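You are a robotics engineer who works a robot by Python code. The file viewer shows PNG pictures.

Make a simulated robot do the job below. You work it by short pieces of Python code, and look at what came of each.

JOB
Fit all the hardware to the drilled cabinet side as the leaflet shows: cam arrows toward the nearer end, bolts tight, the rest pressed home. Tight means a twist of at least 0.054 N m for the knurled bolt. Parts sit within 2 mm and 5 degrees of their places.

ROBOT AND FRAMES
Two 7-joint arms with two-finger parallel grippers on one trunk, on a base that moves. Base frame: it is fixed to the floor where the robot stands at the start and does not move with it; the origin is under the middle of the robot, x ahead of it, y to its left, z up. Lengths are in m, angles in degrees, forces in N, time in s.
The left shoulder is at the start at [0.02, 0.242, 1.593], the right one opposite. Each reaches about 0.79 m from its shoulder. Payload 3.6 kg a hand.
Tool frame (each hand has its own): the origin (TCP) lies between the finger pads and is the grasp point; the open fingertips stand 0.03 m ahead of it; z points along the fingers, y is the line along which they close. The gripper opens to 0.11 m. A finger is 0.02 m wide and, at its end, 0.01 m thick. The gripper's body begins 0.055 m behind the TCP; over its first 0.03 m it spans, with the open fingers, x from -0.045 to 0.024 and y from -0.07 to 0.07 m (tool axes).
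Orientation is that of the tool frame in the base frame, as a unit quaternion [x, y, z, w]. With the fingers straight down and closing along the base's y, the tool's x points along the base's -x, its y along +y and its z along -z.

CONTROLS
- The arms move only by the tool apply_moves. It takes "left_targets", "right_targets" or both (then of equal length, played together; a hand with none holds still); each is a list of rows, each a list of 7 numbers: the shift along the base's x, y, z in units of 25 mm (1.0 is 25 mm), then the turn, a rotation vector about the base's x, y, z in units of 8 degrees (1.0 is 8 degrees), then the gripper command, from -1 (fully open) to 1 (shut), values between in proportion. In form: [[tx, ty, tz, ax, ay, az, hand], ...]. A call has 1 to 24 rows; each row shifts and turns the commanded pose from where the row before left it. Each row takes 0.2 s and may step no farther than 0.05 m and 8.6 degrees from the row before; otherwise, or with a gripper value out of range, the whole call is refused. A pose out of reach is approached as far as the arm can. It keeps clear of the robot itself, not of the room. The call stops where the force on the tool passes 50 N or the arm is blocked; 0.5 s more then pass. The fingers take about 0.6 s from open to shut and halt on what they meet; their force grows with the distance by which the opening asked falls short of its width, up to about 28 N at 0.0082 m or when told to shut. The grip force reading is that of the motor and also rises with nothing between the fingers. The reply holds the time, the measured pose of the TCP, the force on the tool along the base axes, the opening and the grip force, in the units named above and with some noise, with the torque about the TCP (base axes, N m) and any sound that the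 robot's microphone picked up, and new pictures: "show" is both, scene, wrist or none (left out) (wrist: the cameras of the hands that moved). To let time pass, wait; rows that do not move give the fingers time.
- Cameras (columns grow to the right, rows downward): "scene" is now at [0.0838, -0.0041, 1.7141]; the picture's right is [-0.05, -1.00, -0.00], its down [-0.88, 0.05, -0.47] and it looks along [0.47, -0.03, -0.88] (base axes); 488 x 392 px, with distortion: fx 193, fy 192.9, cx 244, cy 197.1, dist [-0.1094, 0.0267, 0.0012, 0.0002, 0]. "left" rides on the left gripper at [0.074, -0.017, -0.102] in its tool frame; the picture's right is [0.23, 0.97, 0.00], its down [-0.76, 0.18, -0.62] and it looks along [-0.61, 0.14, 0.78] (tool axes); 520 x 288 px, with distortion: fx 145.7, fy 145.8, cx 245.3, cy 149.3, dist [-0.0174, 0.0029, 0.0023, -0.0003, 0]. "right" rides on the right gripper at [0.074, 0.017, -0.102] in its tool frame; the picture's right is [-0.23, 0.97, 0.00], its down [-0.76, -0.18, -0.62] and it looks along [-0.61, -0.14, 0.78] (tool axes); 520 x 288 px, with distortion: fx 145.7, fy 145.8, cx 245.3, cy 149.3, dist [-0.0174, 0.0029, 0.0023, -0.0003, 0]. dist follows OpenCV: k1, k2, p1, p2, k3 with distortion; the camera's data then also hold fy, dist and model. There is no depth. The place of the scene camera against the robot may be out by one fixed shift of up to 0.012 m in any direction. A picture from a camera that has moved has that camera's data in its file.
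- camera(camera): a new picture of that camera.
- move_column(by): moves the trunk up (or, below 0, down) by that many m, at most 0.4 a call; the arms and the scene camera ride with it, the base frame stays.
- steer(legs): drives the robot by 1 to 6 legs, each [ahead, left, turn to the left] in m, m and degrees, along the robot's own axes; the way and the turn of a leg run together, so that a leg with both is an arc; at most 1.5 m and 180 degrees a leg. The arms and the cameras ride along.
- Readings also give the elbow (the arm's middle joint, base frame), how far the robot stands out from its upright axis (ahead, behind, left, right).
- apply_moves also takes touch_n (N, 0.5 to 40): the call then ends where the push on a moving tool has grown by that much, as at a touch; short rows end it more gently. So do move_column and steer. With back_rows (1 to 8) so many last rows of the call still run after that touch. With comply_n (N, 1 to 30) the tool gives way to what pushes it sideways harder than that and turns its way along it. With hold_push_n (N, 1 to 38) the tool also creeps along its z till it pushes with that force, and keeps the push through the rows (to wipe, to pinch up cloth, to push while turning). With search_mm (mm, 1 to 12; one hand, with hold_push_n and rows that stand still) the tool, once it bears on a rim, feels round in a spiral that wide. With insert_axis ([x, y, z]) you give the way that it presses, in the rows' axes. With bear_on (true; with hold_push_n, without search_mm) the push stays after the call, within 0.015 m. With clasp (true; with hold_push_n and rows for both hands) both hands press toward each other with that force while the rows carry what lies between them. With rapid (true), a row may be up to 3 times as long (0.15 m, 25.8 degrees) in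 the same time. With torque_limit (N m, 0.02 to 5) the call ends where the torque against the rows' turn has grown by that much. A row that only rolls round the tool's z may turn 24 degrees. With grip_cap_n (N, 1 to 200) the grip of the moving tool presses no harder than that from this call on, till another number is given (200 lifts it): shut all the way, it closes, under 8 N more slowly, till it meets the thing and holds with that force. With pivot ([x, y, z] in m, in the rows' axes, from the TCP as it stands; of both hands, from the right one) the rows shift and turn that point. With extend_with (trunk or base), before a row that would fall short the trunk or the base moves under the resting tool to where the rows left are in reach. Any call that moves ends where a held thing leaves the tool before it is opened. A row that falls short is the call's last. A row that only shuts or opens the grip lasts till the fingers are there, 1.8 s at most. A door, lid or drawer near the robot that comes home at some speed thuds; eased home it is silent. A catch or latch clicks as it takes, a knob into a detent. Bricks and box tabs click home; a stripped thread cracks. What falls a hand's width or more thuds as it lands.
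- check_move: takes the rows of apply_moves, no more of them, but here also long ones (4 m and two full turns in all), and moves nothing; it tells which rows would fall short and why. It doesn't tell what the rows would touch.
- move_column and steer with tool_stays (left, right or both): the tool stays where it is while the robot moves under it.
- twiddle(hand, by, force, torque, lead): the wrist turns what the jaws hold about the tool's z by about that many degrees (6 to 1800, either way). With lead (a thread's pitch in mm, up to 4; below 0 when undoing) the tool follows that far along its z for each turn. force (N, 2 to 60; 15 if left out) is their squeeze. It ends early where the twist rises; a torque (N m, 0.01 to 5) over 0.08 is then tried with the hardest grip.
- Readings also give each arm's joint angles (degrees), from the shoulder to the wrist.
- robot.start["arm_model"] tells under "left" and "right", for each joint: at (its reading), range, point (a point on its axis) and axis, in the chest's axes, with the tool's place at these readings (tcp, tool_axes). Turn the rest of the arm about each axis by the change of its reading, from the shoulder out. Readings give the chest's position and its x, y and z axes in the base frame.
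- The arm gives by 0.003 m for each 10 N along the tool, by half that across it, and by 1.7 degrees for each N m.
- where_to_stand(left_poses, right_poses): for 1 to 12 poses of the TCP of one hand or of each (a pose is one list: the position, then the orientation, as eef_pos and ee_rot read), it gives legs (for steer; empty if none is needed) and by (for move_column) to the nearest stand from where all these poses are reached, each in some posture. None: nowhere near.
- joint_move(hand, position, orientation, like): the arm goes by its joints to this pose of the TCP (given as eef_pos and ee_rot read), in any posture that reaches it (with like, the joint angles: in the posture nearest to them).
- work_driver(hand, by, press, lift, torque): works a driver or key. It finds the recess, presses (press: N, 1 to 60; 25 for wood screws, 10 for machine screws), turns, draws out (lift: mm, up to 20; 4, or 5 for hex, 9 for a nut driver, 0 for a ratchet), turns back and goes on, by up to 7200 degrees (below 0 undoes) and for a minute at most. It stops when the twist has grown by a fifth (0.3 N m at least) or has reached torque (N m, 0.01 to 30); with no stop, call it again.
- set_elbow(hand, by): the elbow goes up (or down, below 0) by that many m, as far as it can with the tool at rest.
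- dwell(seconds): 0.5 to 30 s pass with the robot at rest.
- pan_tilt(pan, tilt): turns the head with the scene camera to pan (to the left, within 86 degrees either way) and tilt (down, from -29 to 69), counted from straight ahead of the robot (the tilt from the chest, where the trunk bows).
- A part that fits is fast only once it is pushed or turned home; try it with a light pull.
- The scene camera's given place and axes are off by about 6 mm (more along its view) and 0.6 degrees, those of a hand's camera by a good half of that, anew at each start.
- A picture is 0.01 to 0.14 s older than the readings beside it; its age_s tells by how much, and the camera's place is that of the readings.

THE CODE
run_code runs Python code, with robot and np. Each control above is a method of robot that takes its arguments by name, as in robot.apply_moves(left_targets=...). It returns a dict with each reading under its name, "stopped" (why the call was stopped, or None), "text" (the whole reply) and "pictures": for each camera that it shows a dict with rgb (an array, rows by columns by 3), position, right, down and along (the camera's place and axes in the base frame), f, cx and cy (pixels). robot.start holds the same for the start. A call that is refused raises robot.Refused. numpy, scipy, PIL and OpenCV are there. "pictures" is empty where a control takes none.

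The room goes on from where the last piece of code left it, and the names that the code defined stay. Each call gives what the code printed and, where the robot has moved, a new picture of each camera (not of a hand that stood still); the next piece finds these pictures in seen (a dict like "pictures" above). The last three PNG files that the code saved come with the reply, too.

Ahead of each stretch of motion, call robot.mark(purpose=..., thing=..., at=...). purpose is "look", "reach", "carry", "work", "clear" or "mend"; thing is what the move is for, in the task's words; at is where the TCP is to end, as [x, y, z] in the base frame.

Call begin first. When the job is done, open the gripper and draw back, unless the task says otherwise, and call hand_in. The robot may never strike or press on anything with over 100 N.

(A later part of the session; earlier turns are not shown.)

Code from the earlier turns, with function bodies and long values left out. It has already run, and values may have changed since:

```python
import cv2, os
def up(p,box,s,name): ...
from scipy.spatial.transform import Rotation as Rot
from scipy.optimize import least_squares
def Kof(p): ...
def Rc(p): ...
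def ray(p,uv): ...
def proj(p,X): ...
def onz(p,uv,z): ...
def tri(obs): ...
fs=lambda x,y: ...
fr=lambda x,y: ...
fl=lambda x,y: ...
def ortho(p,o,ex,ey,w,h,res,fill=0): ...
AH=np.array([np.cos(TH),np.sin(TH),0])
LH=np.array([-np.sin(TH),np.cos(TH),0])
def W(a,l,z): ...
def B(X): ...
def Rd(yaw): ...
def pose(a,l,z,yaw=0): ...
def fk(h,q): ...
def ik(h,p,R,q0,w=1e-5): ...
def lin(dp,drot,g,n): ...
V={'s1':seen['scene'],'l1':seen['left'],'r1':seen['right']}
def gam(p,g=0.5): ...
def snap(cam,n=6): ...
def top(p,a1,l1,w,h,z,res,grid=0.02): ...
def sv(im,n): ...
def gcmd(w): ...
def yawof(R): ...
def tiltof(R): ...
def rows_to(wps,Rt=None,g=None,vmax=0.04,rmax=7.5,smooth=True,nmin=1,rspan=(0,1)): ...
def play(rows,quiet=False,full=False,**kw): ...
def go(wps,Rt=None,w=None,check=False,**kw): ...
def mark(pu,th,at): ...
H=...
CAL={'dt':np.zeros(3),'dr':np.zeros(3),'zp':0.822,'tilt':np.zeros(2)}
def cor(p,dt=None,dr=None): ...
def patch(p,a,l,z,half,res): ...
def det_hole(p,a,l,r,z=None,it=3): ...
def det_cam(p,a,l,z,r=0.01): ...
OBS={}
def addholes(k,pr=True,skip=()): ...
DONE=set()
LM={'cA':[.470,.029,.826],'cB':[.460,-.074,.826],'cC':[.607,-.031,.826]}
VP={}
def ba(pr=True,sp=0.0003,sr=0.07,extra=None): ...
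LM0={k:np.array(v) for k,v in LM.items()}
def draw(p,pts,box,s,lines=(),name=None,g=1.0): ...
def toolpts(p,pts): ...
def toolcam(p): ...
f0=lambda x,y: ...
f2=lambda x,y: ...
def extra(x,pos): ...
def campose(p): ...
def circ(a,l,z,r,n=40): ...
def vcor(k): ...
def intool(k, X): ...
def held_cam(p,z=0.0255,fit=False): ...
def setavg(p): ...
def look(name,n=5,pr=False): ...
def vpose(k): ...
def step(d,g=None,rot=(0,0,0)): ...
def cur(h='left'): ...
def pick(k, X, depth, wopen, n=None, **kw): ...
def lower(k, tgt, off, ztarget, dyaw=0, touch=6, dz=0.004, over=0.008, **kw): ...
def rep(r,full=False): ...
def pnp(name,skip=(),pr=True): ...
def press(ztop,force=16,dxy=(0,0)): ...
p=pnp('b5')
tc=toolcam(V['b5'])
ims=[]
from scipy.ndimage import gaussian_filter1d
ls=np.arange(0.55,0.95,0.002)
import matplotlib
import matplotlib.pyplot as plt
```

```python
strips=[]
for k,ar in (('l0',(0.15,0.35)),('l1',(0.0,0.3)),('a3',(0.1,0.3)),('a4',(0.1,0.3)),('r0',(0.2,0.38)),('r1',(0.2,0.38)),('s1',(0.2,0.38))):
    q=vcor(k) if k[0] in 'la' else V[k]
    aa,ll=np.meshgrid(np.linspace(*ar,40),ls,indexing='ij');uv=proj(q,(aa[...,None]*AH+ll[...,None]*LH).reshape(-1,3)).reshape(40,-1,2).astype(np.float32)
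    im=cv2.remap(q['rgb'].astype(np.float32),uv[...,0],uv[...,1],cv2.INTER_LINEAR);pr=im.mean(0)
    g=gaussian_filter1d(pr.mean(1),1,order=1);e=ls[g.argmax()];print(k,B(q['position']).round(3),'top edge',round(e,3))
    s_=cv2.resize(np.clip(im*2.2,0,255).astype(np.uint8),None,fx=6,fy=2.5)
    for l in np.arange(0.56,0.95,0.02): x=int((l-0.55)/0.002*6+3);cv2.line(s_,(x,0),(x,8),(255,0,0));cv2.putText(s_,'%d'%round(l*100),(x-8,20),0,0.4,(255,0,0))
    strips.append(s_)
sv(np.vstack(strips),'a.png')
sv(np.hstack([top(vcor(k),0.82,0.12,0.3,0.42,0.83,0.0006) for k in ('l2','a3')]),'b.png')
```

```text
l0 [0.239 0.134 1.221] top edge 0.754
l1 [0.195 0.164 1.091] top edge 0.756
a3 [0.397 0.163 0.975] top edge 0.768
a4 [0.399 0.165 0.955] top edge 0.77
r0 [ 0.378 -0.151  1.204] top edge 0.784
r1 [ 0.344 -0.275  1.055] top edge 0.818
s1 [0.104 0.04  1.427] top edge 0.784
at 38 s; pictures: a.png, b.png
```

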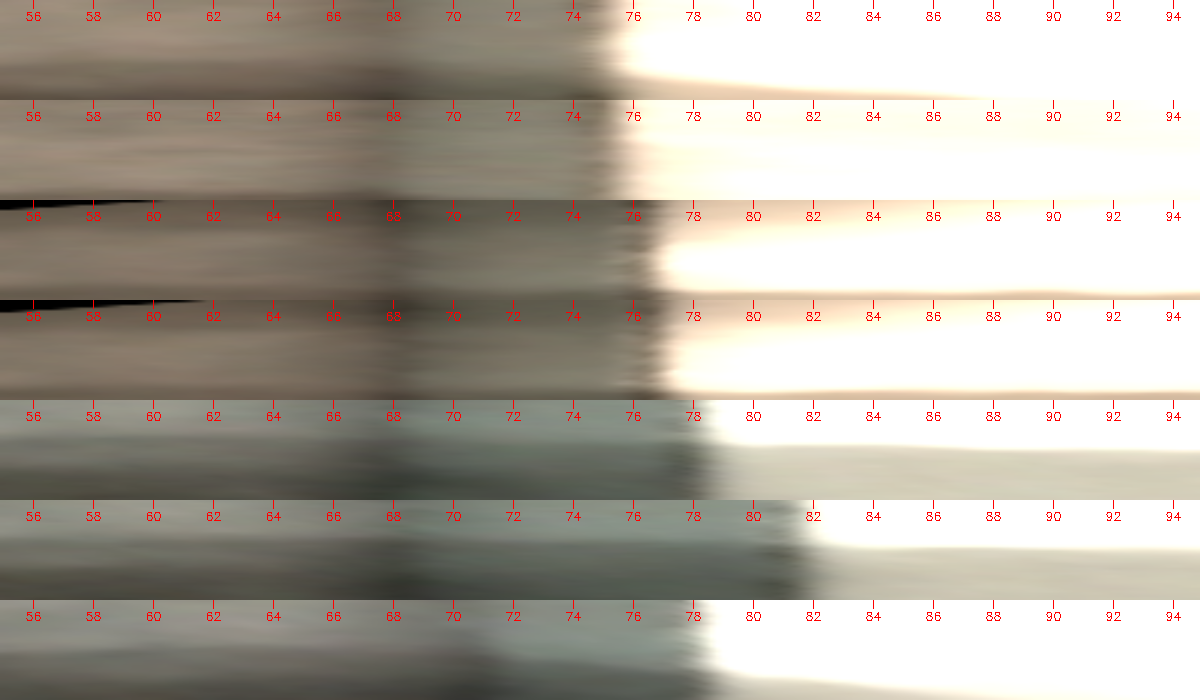

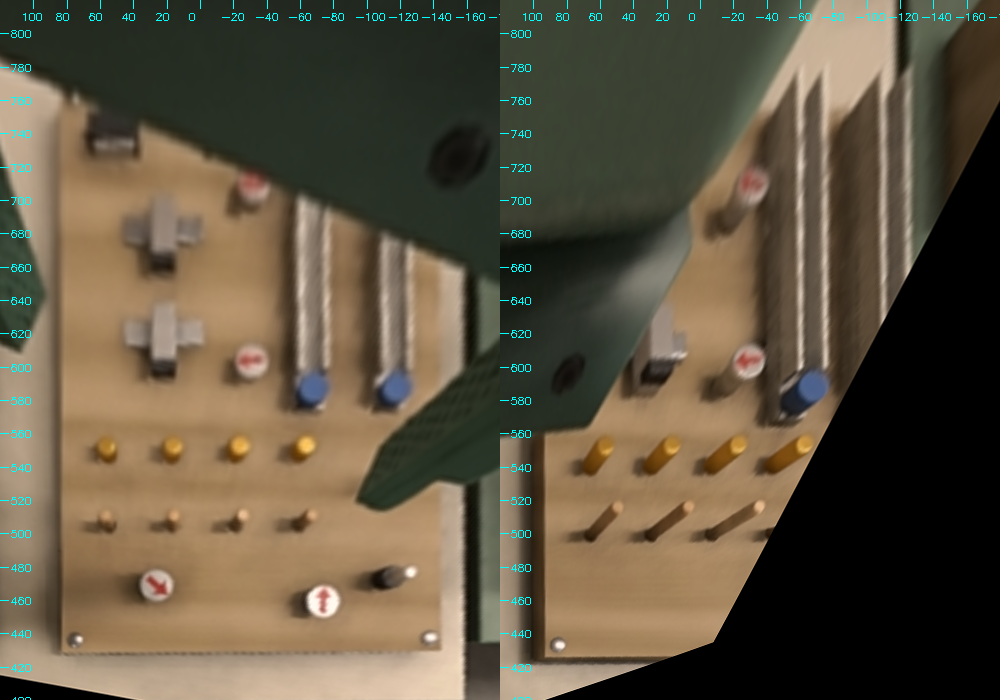

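```python
for k in list(OBS):
    if k[1]=='cC': del OBS[k]
LM['cC']=[0.6035,-0.0305,0.8297];LM['cD']=[0.708,-0.031,0.8297];LM0['cC']=np.array(LM['cC']);LM0['cD']=np.array(LM['cD'])
for k in ('l2','a3','a4','a5'):
    for n in ('cC','cD'):
        d=det_cam(vcor(k),*LM[n])
        if d: print(k,n,round(d['a']*1e3,1),round(d['l']*1e3,1),round(d['r']*1e3,2),round(d['ang'],1),round(d['res'],2))
t0=B(cur()[0]);g=(0.6035,-0.0305,0.874)
mark('reach','cam',(g[0],g[1],0.8556))
r=go([(t0[0],t0[1],0.90),(g[0],g[1],0.905),g],2.0,w=0.024,check=True,full=True,rspan=(0.1,0.92))
p=pnp('c0')
d=det_cam(vcor('c0'),*LM['cC']);print(d)
draw(vcor('c0'),[W(*LM['cC'])],(170,60,320,180),8,[],'a.png',g=0.6);
```

```text
l2 cC 603.6 -30.8 9.66 96.3 0.2
l2 cD 707.4 -31.8 8.61 102.4 0.55
a3 cC 603.8 -29.5 9.62 98.6 0.3
a3 cD 708.7 -32.0 9.99 96.9 0.8
a4 cC 602.8 -28.6 9.62 97.9 0.34
a4 cD 707.8 -30.5 9.52 -51.4 0.84
a5 cC 603.1 -28.6 9.32 97.6 0.39
a5 cD 708.4 -30.0 9.87 -47.7 0.64
t 43.2 pos [603.6 -30.3 874.6] yaw 2.6 tilt [-0.22 -0.05] F [-0.   0.3 -0.2] T [-0.01  0.04  0.02] w 24.0 gf 0.1 stop None
   q [66.2, 23.5, -97.3, 88.2, 89.5, -85.6, 121.8] elbow [0.6   0.241 1.167] chest [0.2031 0.0454 1.3067]
c0 pose [604.   -30.22 873.62] yaw 2.6 n 4 rms 0.11 corr [-0.36  0.1  -0.02]
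{'a': np.float64(0.6050637984179206), 'l': np.float64(-0.030684565432677932), 'r': np.float64(0.009777275630691787), 'uv': array([245.4235, 120.8316]), 'ang': np.float64(94.04329898802877), 'res': np.float64(0.24519469528676113), 'off': array([0.0003, 0.0016])}
at 43 s; pictures: scene, left, a.png
```

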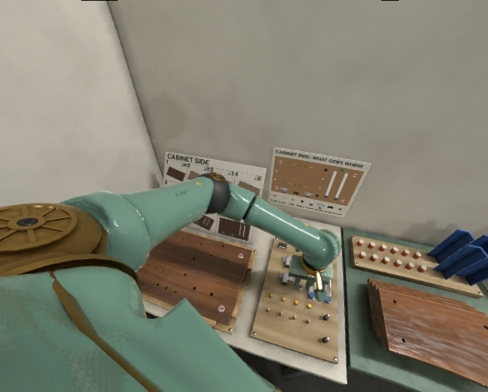

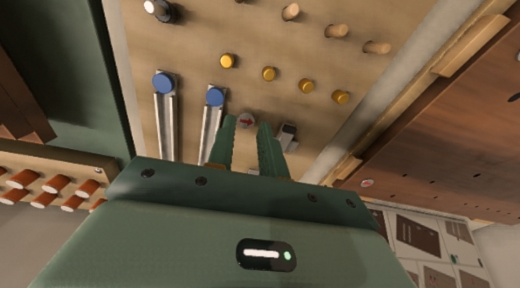

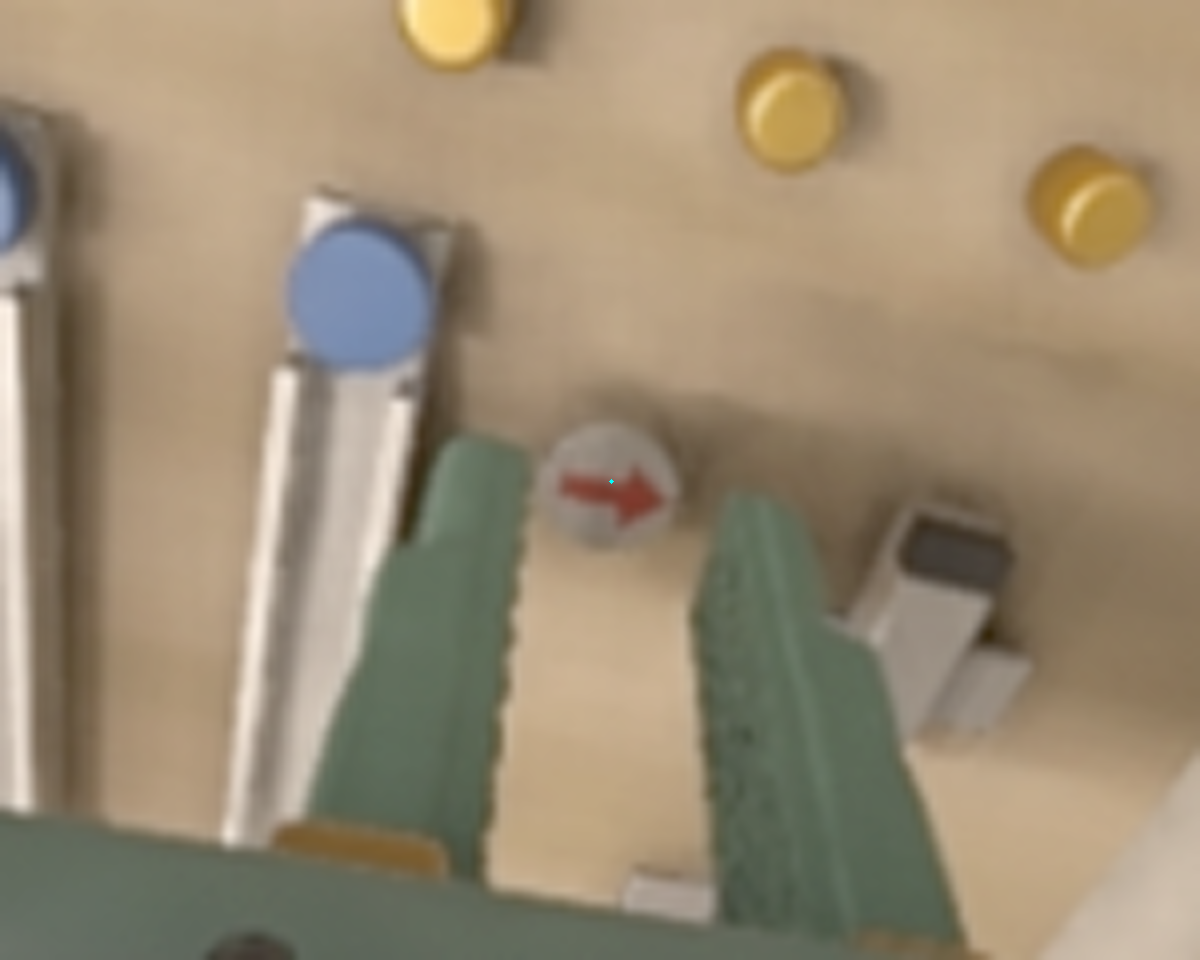

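```python
r=pick('c0',W(0.6045,-0.0306,0.8297),0.004,0.024)
p=pnp('c1');hc=held_cam(p,0.026)
draw(cor(p),toolpts(p,[[0,0,.026]]),(200,90,300,170),10,[],'a.png',g=0.6);
```

```text
shift [  0.6425  -0.3709 -17.923 ]
t 44.3 pos [605.4 -31.  856.7] yaw 2.4 tilt [-0.5   0.12] F [-0.3  0.3  0.3] T [-0.02  0.02  0.  ] w 17.5 gf 27.8 stop None
   >> left_mean force: [-0.31, -0.06, -0.26]
c1 pose [604.78 -30.7  855.8 ] yaw 2.5 n 4 rms 0.18 corr [-0.34  0.12  0.03]
held cam fwd -0.86 left -1.45 r 10.15 ang 93.1 res 0.87
at 44 s; pictures: scene, left, a.png
```

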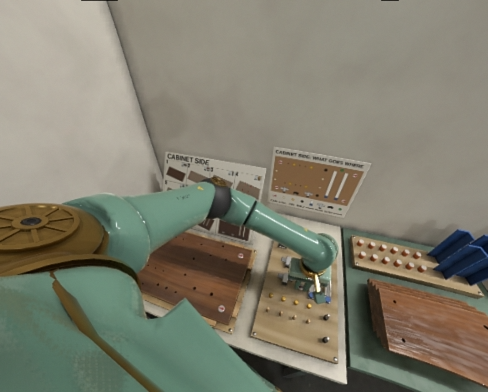

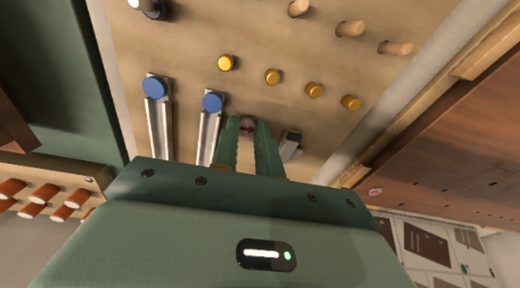

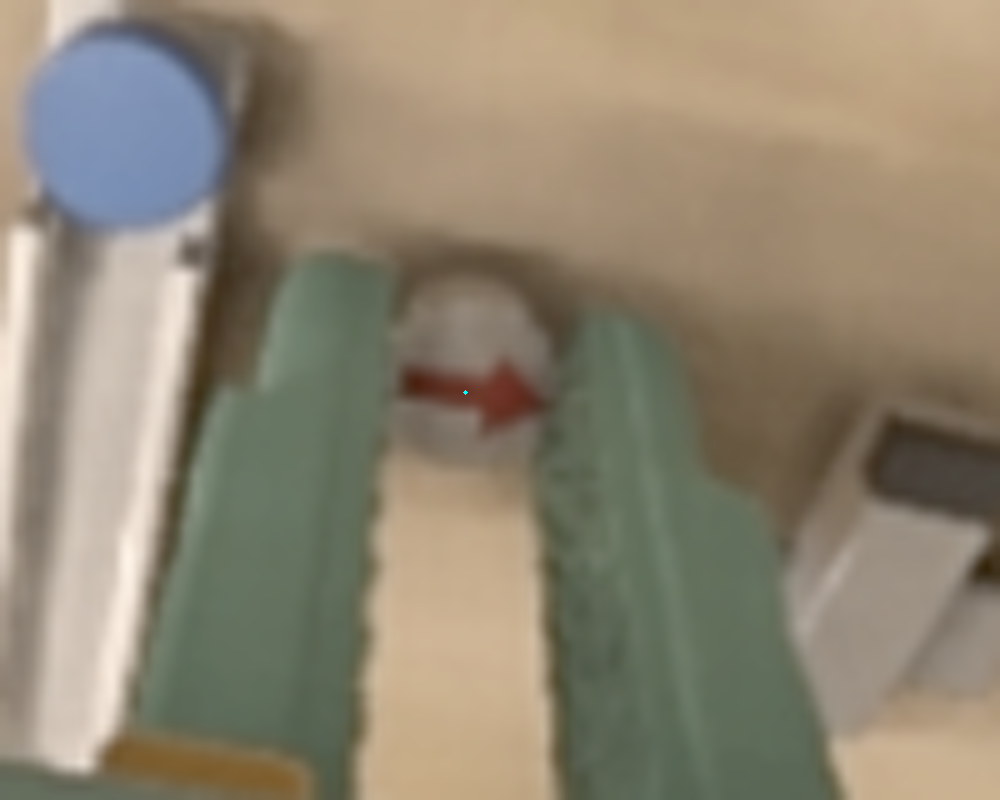

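```python
a,l,_=H['camNL'];t0=B(cur()[0])
mark('carry','cam',(a,l,0.853))
r=go([(t0[0],t0[1],0.91),(0.52,0.33,0.915),(a,l-0.04,0.905),(a,l-0.018,0.88)],-3.0,check=True,full=True,vmax=0.045)
p=pnp('c2');hc=held_cam(p,0.026)
ba(extra=extra,sp=0.0005,sr=0.06)
q=vcor('c2');a,l,_=H['camNL']
draw(q,[],(200,80,300,160),10,[circ(a,l,CAL['zp'],0.0075)],'a.png',g=0.6);
```

```text
t 48.9 pos [467.8 583.6 880.5] yaw -3.0 tilt [0.28 0.4 ] F [0.1 0.9 0.1] T [-0.01  0.03  0.  ] w 17.5 gf 27.6 stop None
   q [45.7, 108.2, -119.2, 101.6, 101.2, -16.0, 8.6] elbow [0.388 0.561 1.351] chest [0.2032 0.0463 1.3036]
c2 pose [467.87 581.44 879.63] yaw -3.0 n 7 rms 0.14 corr [ 0.28 -2.21 -0.21]
held cam fwd 0.24 left -0.08 r 9.45 ang 92.9 res 0.35
cost 43.7 n 195 dt [-1.0384  0.6116 -0.4218] +- [0.221  0.3526 0.4142] dr [-0.0439  0.0384 -0.3468] +- [0.0629 0.0438 0.0459] zp 822.7 +- 0.4
a7 7 rms 0.05 [-0.12  0.18  0.23] [ 0.02 -0.01  0.01]
b0 2 rms 0.09 [ 0.06  0.31 -0.09] [ 0.02 -0.01 -0.01]
b2 4 rms 0.04 [-0.36  0.05  0.13] [-0.    0.02 -0.03]
b3 4 rms 0.04 [-0.1   0.04  0.07] [ 0.01  0.01 -0.06]
b4 4 rms 0.03 [ 0.3   0.27 -0.16] [ 0.01 -0.02  0.05]
b5 4 rms 0.03 [ 0.06 -0.03 -0.08] [-0.   -0.02  0.05]
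c0 4 rms 0.08 [-0.11  0.06 -0.09] [-0.    0.01  0.01]
c1 4 rms 0.17 [-0.09  0.07 -0.06] [-0.01  0.01  0.02]
c2 13 rms 0.03 [-0.02 -0.33  0.11] [-0.    0.   -0.01]
l0 7 rms 0.07 [-0.59  0.18  0.08] [ 0.   -0.   -0.01]
l1 2 rms 0.06 [-0.1   0.08  0.32] [-0.03 -0.01 -0.18]
l2 12 rms 0.08 [-0.63 -0.15  0.54] [ 0.01  0.01 -0.01]
{'boltF': (658.2, 349.0), 'boltN': (468.6, 348.0), 'bump': (676.7, 267.0), 'ca1': (454.9, 468.1), 'ca2': (454.7, 484.0), 'camFR': (658.6, 190.9), 'camNL': (467.4, 602.6), 'camNR': (469.3, 190.1), 'dowRF': (595.2, 348.7), 'dowRN': (531.4, 348.4), 'pN1': (517.6, 524.2), 'pN2': (517.6, 492.4), 'pN3': (518.0, 460.3), 'pN4': (518.1, 428.3), 'plL1': (469.5, 535.1), 'plL2': (469.7, 567.6), 'plR1': (470.4, 385.2), 'plR2': (470.1, 417.1), 'rF1': (627.9, 236.9), 'rF2': (627.4, 296.8), 'rN1': (499.8, 236.2), 'rN2': (499.6, 296.1)}
{'cA': [468.6, 26.4, 829.9], 'cB': [459.0, -73.8, 829.8]}
at 49 s; pictures: scene, left, a.png
```

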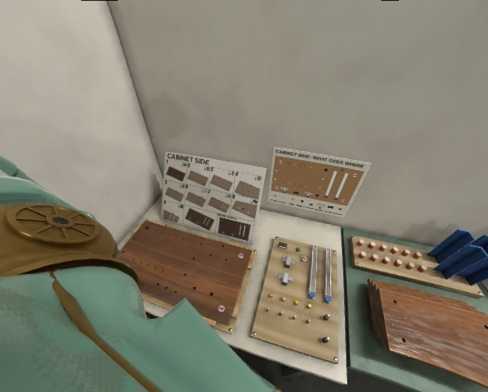

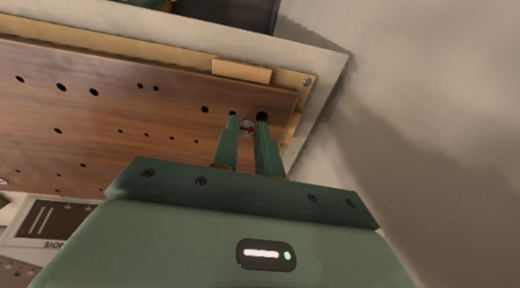

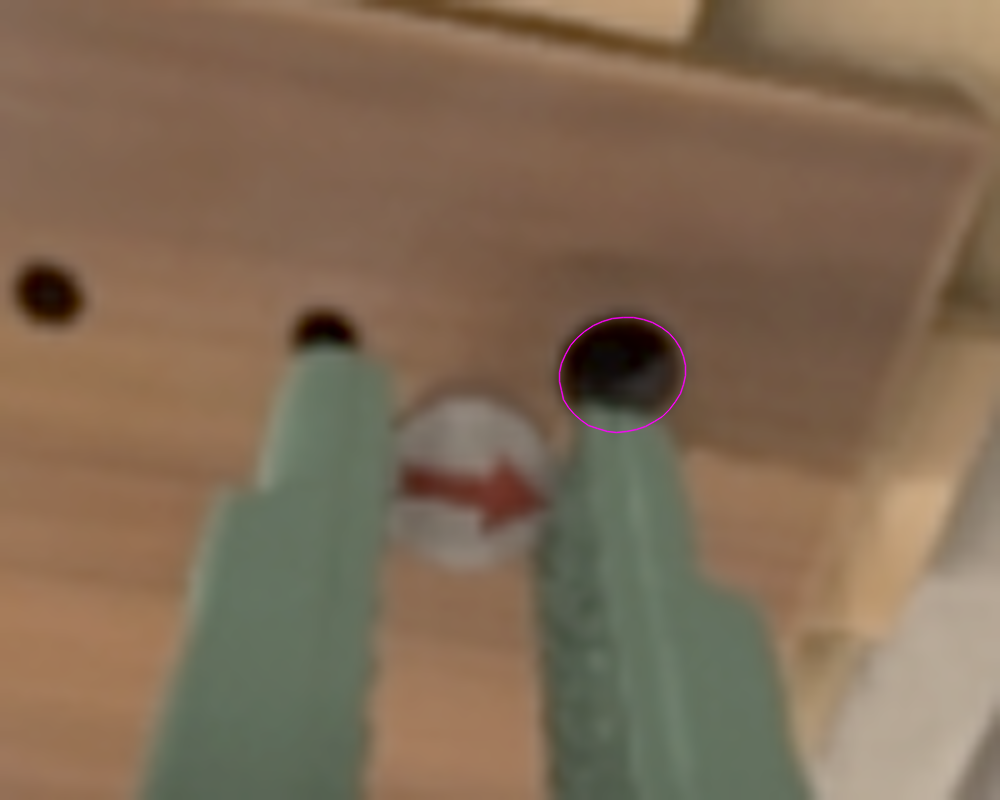

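```python
t,R=vpose('c2');tl=tiltof(R);rot=np.array([-tl[1],tl[0],0.0]);R2=Rot.from_rotvec(np.radians(W(*rot)))*R
off=np.array([0,0.0,0.036]);err=np.array(H['camNL'][:2])-B(t+R2.apply(off))[:2];print(err*1e3,tiltof(R2))
r=play([step((err[0]/4,err[1]/4,-0.0015),rot=rot/4)]*4,touch_n=6)
p=pnp('c3',skip=('camNL',))
r=lower('c3',H['camNL'],off,0.853)
DONE.add('camNL');p=pnp('c4')
if vpose('c4')[0][2]<0.8548:
    mark('work','cam',(H['camNL'][0],H['camNL'][1],0.855))
    r=play([step((0,0,0.0005),gcmd(0.026)),step((0,0,0.001),gcmd(0.026)),step((0,0,0.008),gcmd(0.026))])
    p=pnp('c5');q=vcor('c5');a,l,_=H['camNL']
    for z in (0.825,0.827):
        d=det_cam(q,a,l,z);print(z,(d['a']-a)*1e3,(d['l']-l)*1e3,d['r']*1e3,d['ang'],d['res'])
draw(cor(p),[],(200,80,300,160),8,[],'a.png',g=0.6);
```

```text
[-0.3137 19.2463] [0. 0.]
t 50.0 pos [466.  601.9 873.3] yaw -3.0 tilt [-0.05 -0.36] F [-0.2 -0.2  0.3] T [-0.03  0.01  0.01] w 17.5 gf 28.2 stop None
c3 pose [466.1  601.59 873.6 ] yaw -3.0 n 13 rms 0.11 corr [-0.22 -0.13  0.96]
err [1.3379 1.0203] z 873.6 yaw -3.0 tilt [-0.0407 -0.4041] -> [-0. -0.]
t 52.0 pos [467.2 601.4 853.8] yaw -2.9 tilt [-0.15  0.21] F [ 1.1 -0.4  1.6] T [-0.04 -0.03  0.05] w 17.5 gf 27.6 stop touch in row 7 (
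c4 pose [466.8  602.19 853.79] yaw -3.0 n 12 rms 0.79 corr [-0.74  0.3   0.2 ]
t 53.3 pos [468.2 603.9 864.3] yaw -2.9 tilt [-0.13  0.09] F [-0.5 -0.9 -0.2] T [-0.    0.03 -0.01] w 25.7 gf 0.1 stop None
c5 pose [467.78 603.28 863.2 ] yaw -2.9 n 13 rms 0.74 corr [-0.84 -0.4   0.37]
0.825 -0.4602646987170722 -0.8034581799678531 9.614506185120655 88.39089301775529 0.09564036805069248
0.827 -1.4976590011123725 -0.9747156429440462 9.483732626680547 88.40714019308591 0.10879066077997164
at 53 s; pictures: scene, left, a.png
```

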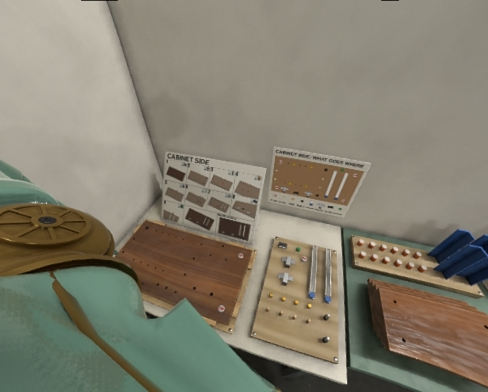

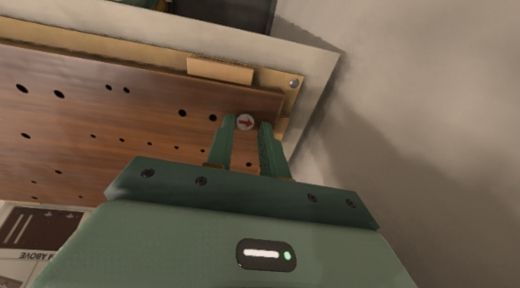

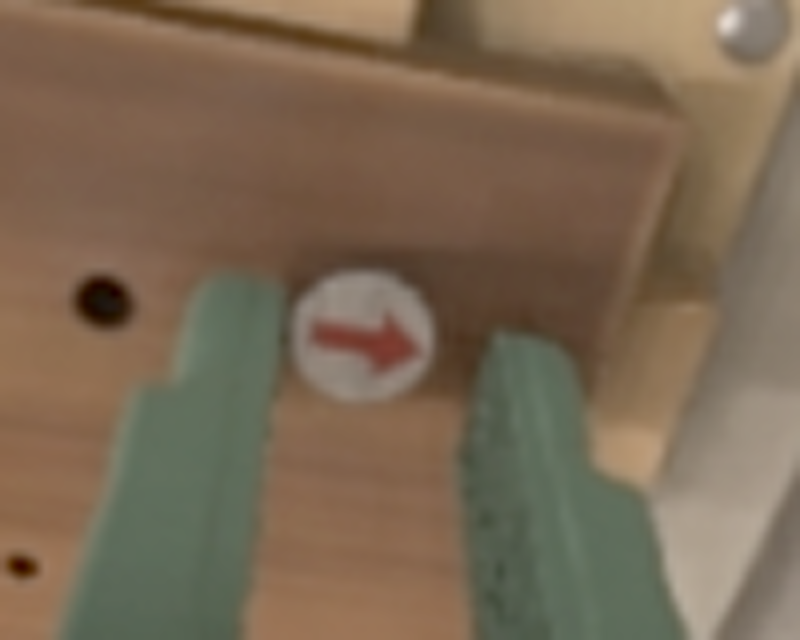

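```python
r=press(0.825,dxy=(-0.0005,-0.001));p=pnp('c6');print(r['left_joint angles'])
t0=B(cur()[0]);g=(0.708,-0.031,0.874)
mark('reach','cam',(g[0],g[1],0.8556))
r=go([(t0[0],t0[1]-0.005,0.90),(g[0],g[1],0.91),g],0.0,w=0.024,check=True,full=True,vmax=0.048)
p=pnp('d0')
d=det_cam(vcor('d0'),*LM['cD']);print(d)
draw(vcor('d0'),[W(*LM['cD'])],(170,60,320,180),8,[],'a.png',g=0.6);
```

```text
t 55.4 pos [465.2 603.2 856.3] yaw -2.9 tilt [-0.15  0.21] F [-0.  -0.7  5.4] T [-0.01 -0.03 -0.01] w 3.3 gf 1.4 stop touch in row 8 (
c6 pose [465.81 602.66 855.7 ] yaw -2.9 n 12 rms 0.78 corr [0.01 0.04 0.14]
[55.5, 104.4, -130.5, 93.5, 117.2, -15.7, -8.3]
t 59.8 pos [709.3 -32.3 874. ] yaw 0.1 tilt [-0.18 -0.27] F [-0.2 -0.4  0.1] T [ 0.05  0.01 -0.03] w 24.2 gf 0.0 stop None
   q [65.0, 18.9, -85.9, 63.5, 93.4, -87.3, 96.5] elbow [0.594 0.217 1.158] chest [0.2045 0.0455 1.3029]
d0 pose [710.02 -32.23 874.86] yaw 0.1 n 1 rms 0.31 corr [-0.37  0.45  0.98]
{'a': np.float64(0.71085909039501), 'l': np.float64(-0.03202581232780437), 'r': np.float64(0.00955570560866627), 'uv': array([246.1335, 120.5616]), 'ang': np.float64(75.78402890816892), 'res': np.float64(0.25180717923727924), 'off': array([0.0008, 0.0012])}
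at 60 s; pictures: scene, left, a.png
```

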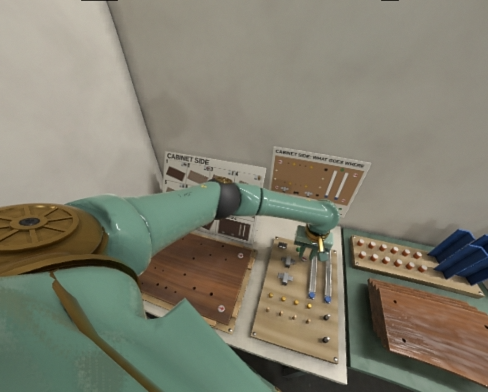

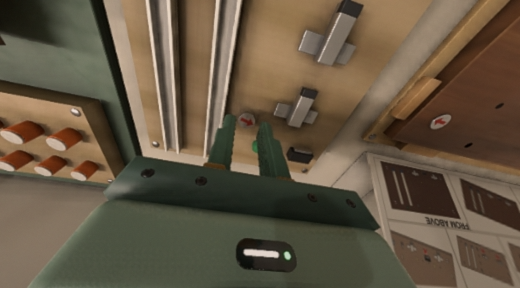

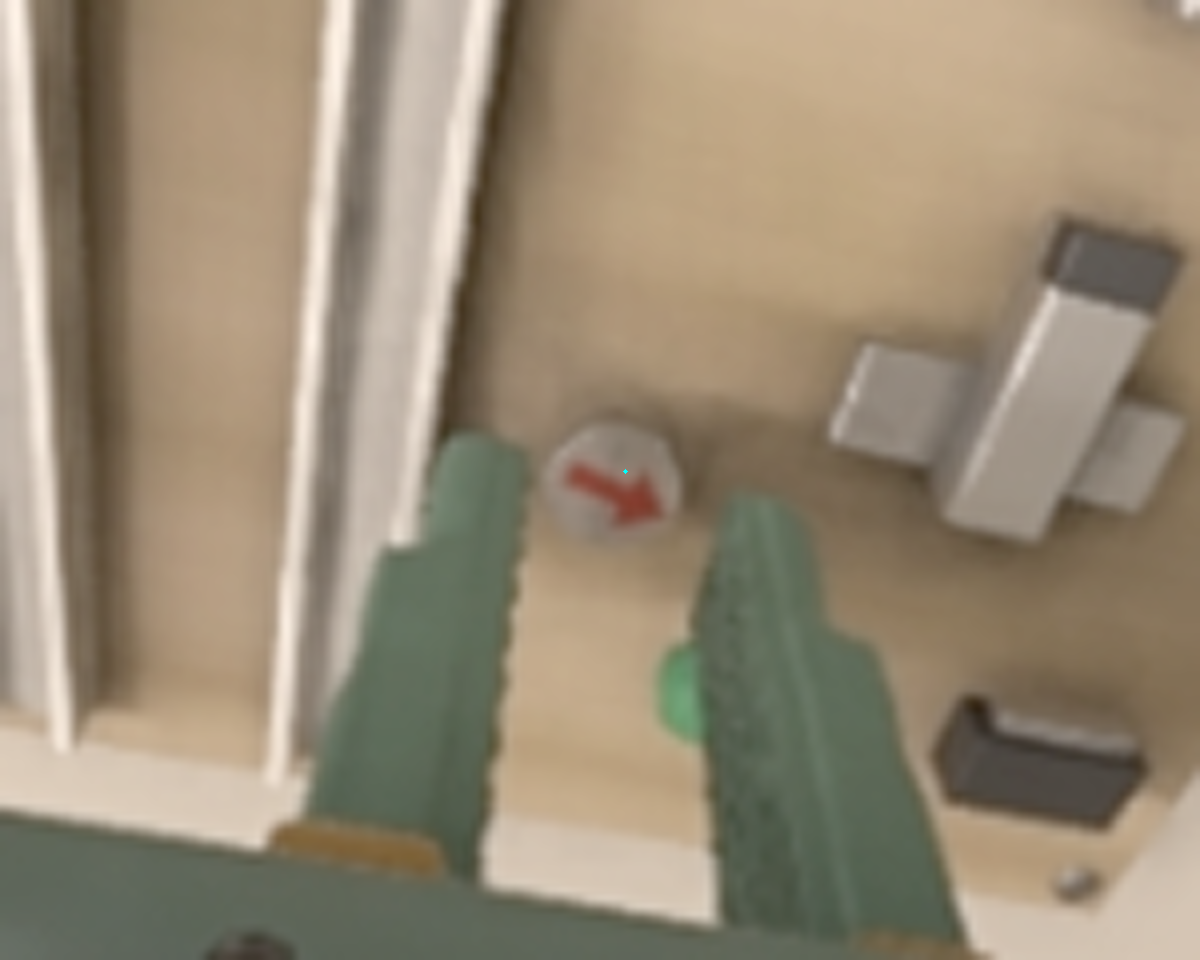

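```python
for k in list(OBS):
    if k[0]=='d0': del OBS[k]
VP['d0']=np.zeros(6);d=det_cam(vcor('d0'),*LM['cD']);print(d['a'],d['l'],d['ang'])
r=pick('d0',W(d['a'],d['l'],0.8297),0.004,0.024)
p=look('d1');hc=held_cam(p,0.026)
assert 0.0165<r['left_width']<0.019
ba(extra=extra,sp=0.0005,sr=0.06,pr=False)
a,l=0.657,0.6035;H['camFL'][:2]=[a,l];t0=B(cur()[0])
H['dowLF'][:2]=[H['dowLN'][0]+0.064,H['dowLN'][1]+0.0003]
for i in range(5): H['pF%d'%i][:2]=[0.6575,H['pN%d'%i][1]+0.0006]
mark('carry','cam',(a,l,0.853))
r=go([(t0[0],t0[1],0.91),(a,l-0.03,0.91),(a,l-0.004,0.882)],90.3-d['ang'],check=True,full=True,vmax=0.048)
p=pnp('d2');hc=held_cam(p,0.026)
ba(extra=extra,sp=0.0005,sr=0.06)
q=vcor('d2');a,l,_=H['camFL']
draw(q,[],(200,80,300,160),10,[circ(a,l,CAL['zp'],0.0075)],'a.png',g=0.6);
```

```text
0.7107599336093373 -0.03284214392055419 75.78909986200385
shift [  0.4547   0.115  -18.1676]
t 61.5 pos [708.9 -31.7 856.2] yaw 0.1 tilt [-0.18 -0.27] F [-0.8 -0.2  0.2] T [ 0.01  0.01 -0.02] w 17.2 gf 27.8 stop None
   >> left_mean force: [0.0, -0.07, -0.06]
held cam fwd 2.19 left -1.19 r 10.24 ang 76.5 res 0.67
t 65.8 pos [656.3 598.9 884.8] yaw 14.2 tilt [0.14 0.65] F [0.4 0.1 0.3] T [-0.02  0.01  0.01] w 17.2 gf 28.4 stop None
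   q [42.1, 90.2, -92.2, 68.4, 128.7, -48.1, 17.3] elbow [0.463 0.538 1.284] chest [0.2044 0.0469 1.3042]
d2 pose [656.47 598.99 883.9 ] yaw 14.1 n 0 rms 0.00 corr [0. 0. 0.]
held cam fwd 1.47 left 0.29 r 9.57 ang 78.1 res 0.36
cost 63.5 n 295 dt [-0.9182  0.6255 -0.5266] +- [0.1883 0.3359 0.3772] dr [-0.0341  0.006  -0.33  ] +- [0.0541 0.0315 0.0331] zp 822.7 +- 0.4
b5 4 rms 0.03 [ 0.08 -0.06 -0.17] [-0.01 -0.02  0.05]
c0 4 rms 0.08 [-0.1   0.05 -0.08] [-0.    0.01  0.01]
c1 4 rms 0.16 [-0.08  0.05 -0.06] [-0.01  0.01  0.02]
c2 13 rms 0.05 [ 0.36 -0.39 -0.12] [ 0.   -0.02 -0.02]
c3 14 rms 0.05 [ 0.09 -0.22  0.42] [-0.02  0.01  0.01]
c4 12 rms 0.04 [-0.29  0.47 -0.02] [ 0.01  0.01 -0.  ]
c5 13 rms 0.06 [-0.62 -0.13  0.18] [-0.01  0.02 -0.03]
c6 12 rms 0.04 [ 0.3  -0.11 -0.14] [ 0.01 -0.01  0.02]
d2 5 rms 0.00 [-0. -0.  0.] [-0.  0. -0.]
l0 7 rms 0.08 [-0.46  0.41  0.11] [ 0.   -0.01 -0.  ]
l1 2 rms 0.06 [0.01 0.27 0.31] [-0.03 -0.01 -0.17]
l2 12 rms 0.08 [-0.62 -0.15  0.56] [ 0.01  0.01 -0.01]
{'boltF': (658.4, 349.0), 'boltN': (468.7, 348.2), 'bump': (676.8, 267.1), 'ca1': (455.1, 468.2), 'ca2': (455.0, 484.2), 'camFR': (658.7, 190.9), 'camNL': (467.6, 602.6), 'camNR': (469.3, 190.2), 'dowRF': (595.4, 348.8), 'dowRN': (531.6, 348.6), 'pF0': (657.6, 556.7), 'pF1': (657.7, 524.6), 'pF2': (657.8, 492.6), 'pF3': (658.1, 460.7), 'pF4': (658.1, 428.7), 'pN0': (517.5, 556.4), 'pN1': (517.8, 524.4), 'pN2': (518.0, 492.4), 'pN3': (518.1, 460.4), 'pN4': (518.3, 428.4), 'plL1': (469.7, 535.2), 'plL2': (469.6, 567.2), 'plR1': (470.6, 385.4), 'plR2': (470.3, 417.4), 'rF1': (628.0, 236.9), 'rF2': (627.5, 296.8), 'rN1': (499.9, 236.3), 'rN2': (499.7, 296.2)}
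{'cA': [468.5, 26.4, 830.0], 'cB': [458.9, -73.8, 829.9]}
at 66 s; pictures: scene, left, a.png
```

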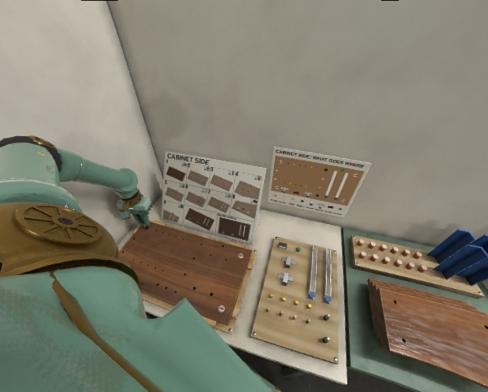

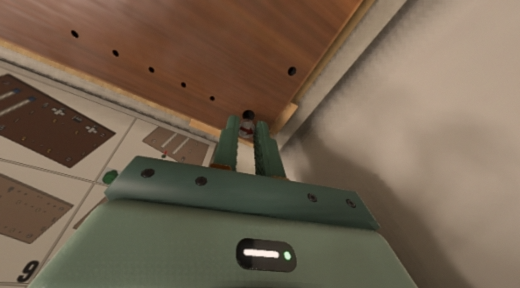

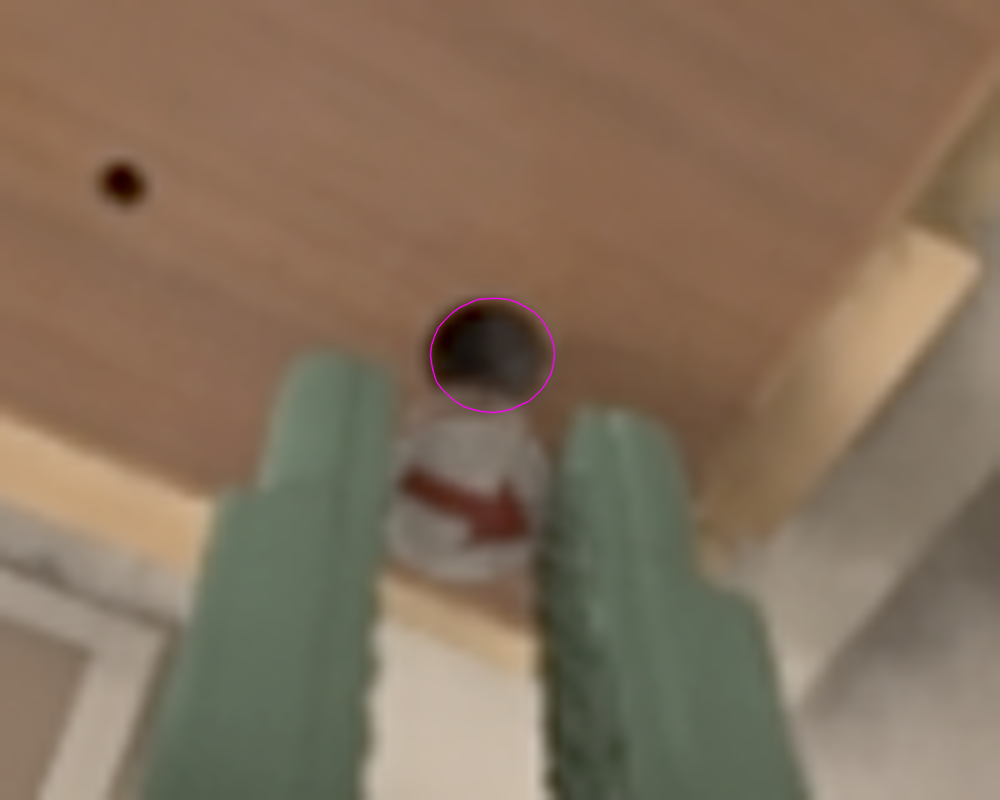

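```python
H['camFL'][:2]=[0.657,0.603]
r=lower('d2',H['camFL'],[-0.0012,0,0.036],0.853,dyaw=-0.6)
DONE.add('camFL');p=pnp('d3')
if vpose('d3')[0][2]<0.8548:
    mark('work','cam',(H['camFL'][0],H['camFL'][1],0.855))
    r=play([step((0,0,0.0005),gcmd(0.026)),step((0,0,0.001),gcmd(0.026)),step((0,0,0.008),gcmd(0.026))])
    p=pnp('d4');q=vcor('d4');a,l,_=H['camFL']
    for z in (0.825,0.827):
        d=det_cam(q,a,l,z);print(z,(d['a']-a)*1e3,(d['l']-l)*1e3,d['r']*1e3,d['ang'],d['res'])
draw(cor(p),[],(200,80,300,160),8,[],'a.png',g=0.6);
```

```text
err [-0.6366  3.734 ] z 883.9 yaw 14.1 tilt [0.1437 0.6028] -> [ 0.0032 -0.0008]
t 68.2 pos [655.2 603.  855. ] yaw 13.8 tilt [ 0.11 -0.33] F [-0.2 -1.3  2. ] T [ 0.01 -0.02 -0.04] w 17.2 gf 27.6 stop touch in row 10 
d3 pose [655.07 602.54 854.14] yaw 13.7 n 5 rms 0.07 corr [-0.65 -0.06 -0.14]
t 69.5 pos [655.  604.2 863.5] yaw 13.9 tilt [-0.11 -0.4 ] F [ 0.   0.4 -0.3] T [-0.01  0.01  0.01] w 26.5 gf 0.1 stop None
d4 pose [654.28 603.48 863.68] yaw 13.8 n 5 rms 0.10 corr [-0.6  -0.56  0.42]
0.825 -0.021770688778399716 -0.27984807206982154 9.555061571722023 89.61273097536954 0.10046799922198979
0.827 -1.0156838448402983 -0.7492864036293678 9.420721156562482 89.62101015379473 0.11171365692066224
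at 70 s; pictures: scene, left, a.png
```

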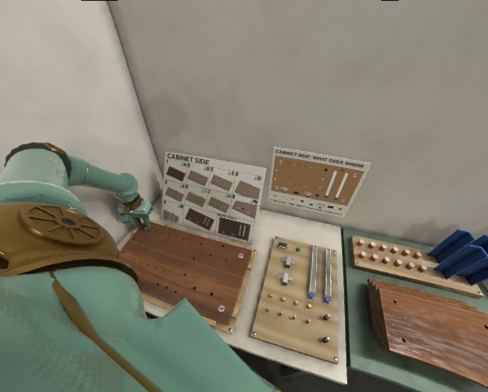

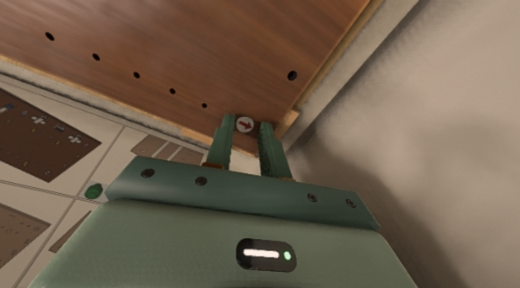

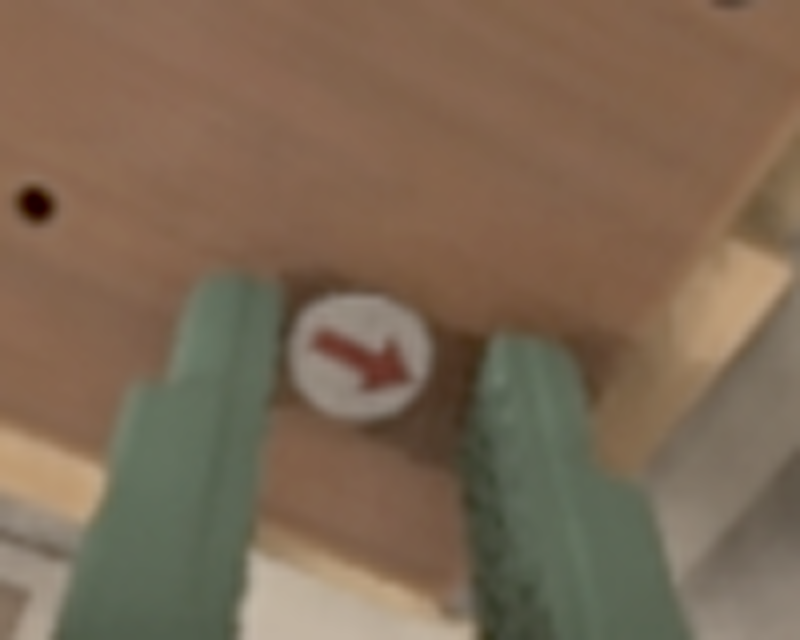

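```python
r=press(0.825,dxy=(0.002,-0.0005));p=pnp('d5')
sv(np.hstack([top(vcor(k),0.70,0.70,0.16,0.28,CAL['zp'],0.0004) for k in ('d2','d4','c5')]),'a.png')
ims=[]
for k in ('a3','b0','b1','c0','a1','a7'):
    ims.append(top(vcor(k),0.60,0.09,0.22,0.15,0.83,0.00033))
sv(np.vstack([np.hstack(ims[:2]),np.hstack(ims[2:4]),np.hstack(ims[4:])]),'b.png')
```

```text
t 71.7 pos [658.5 604.1 855.3] yaw 13.9 tilt [-0.04 -0.25] F [-0.1  0.9  4.9] T [0.05 0.02 0.02] w 2.8 gf 0.5 stop touch in row 8 (
d5 pose [657.46 602.74 855.67] yaw 13.8 n 5 rms 0.06 corr [-0.93 -1.22  0.53]
at 72 s; pictures: scene, left, a.png, b.png
```

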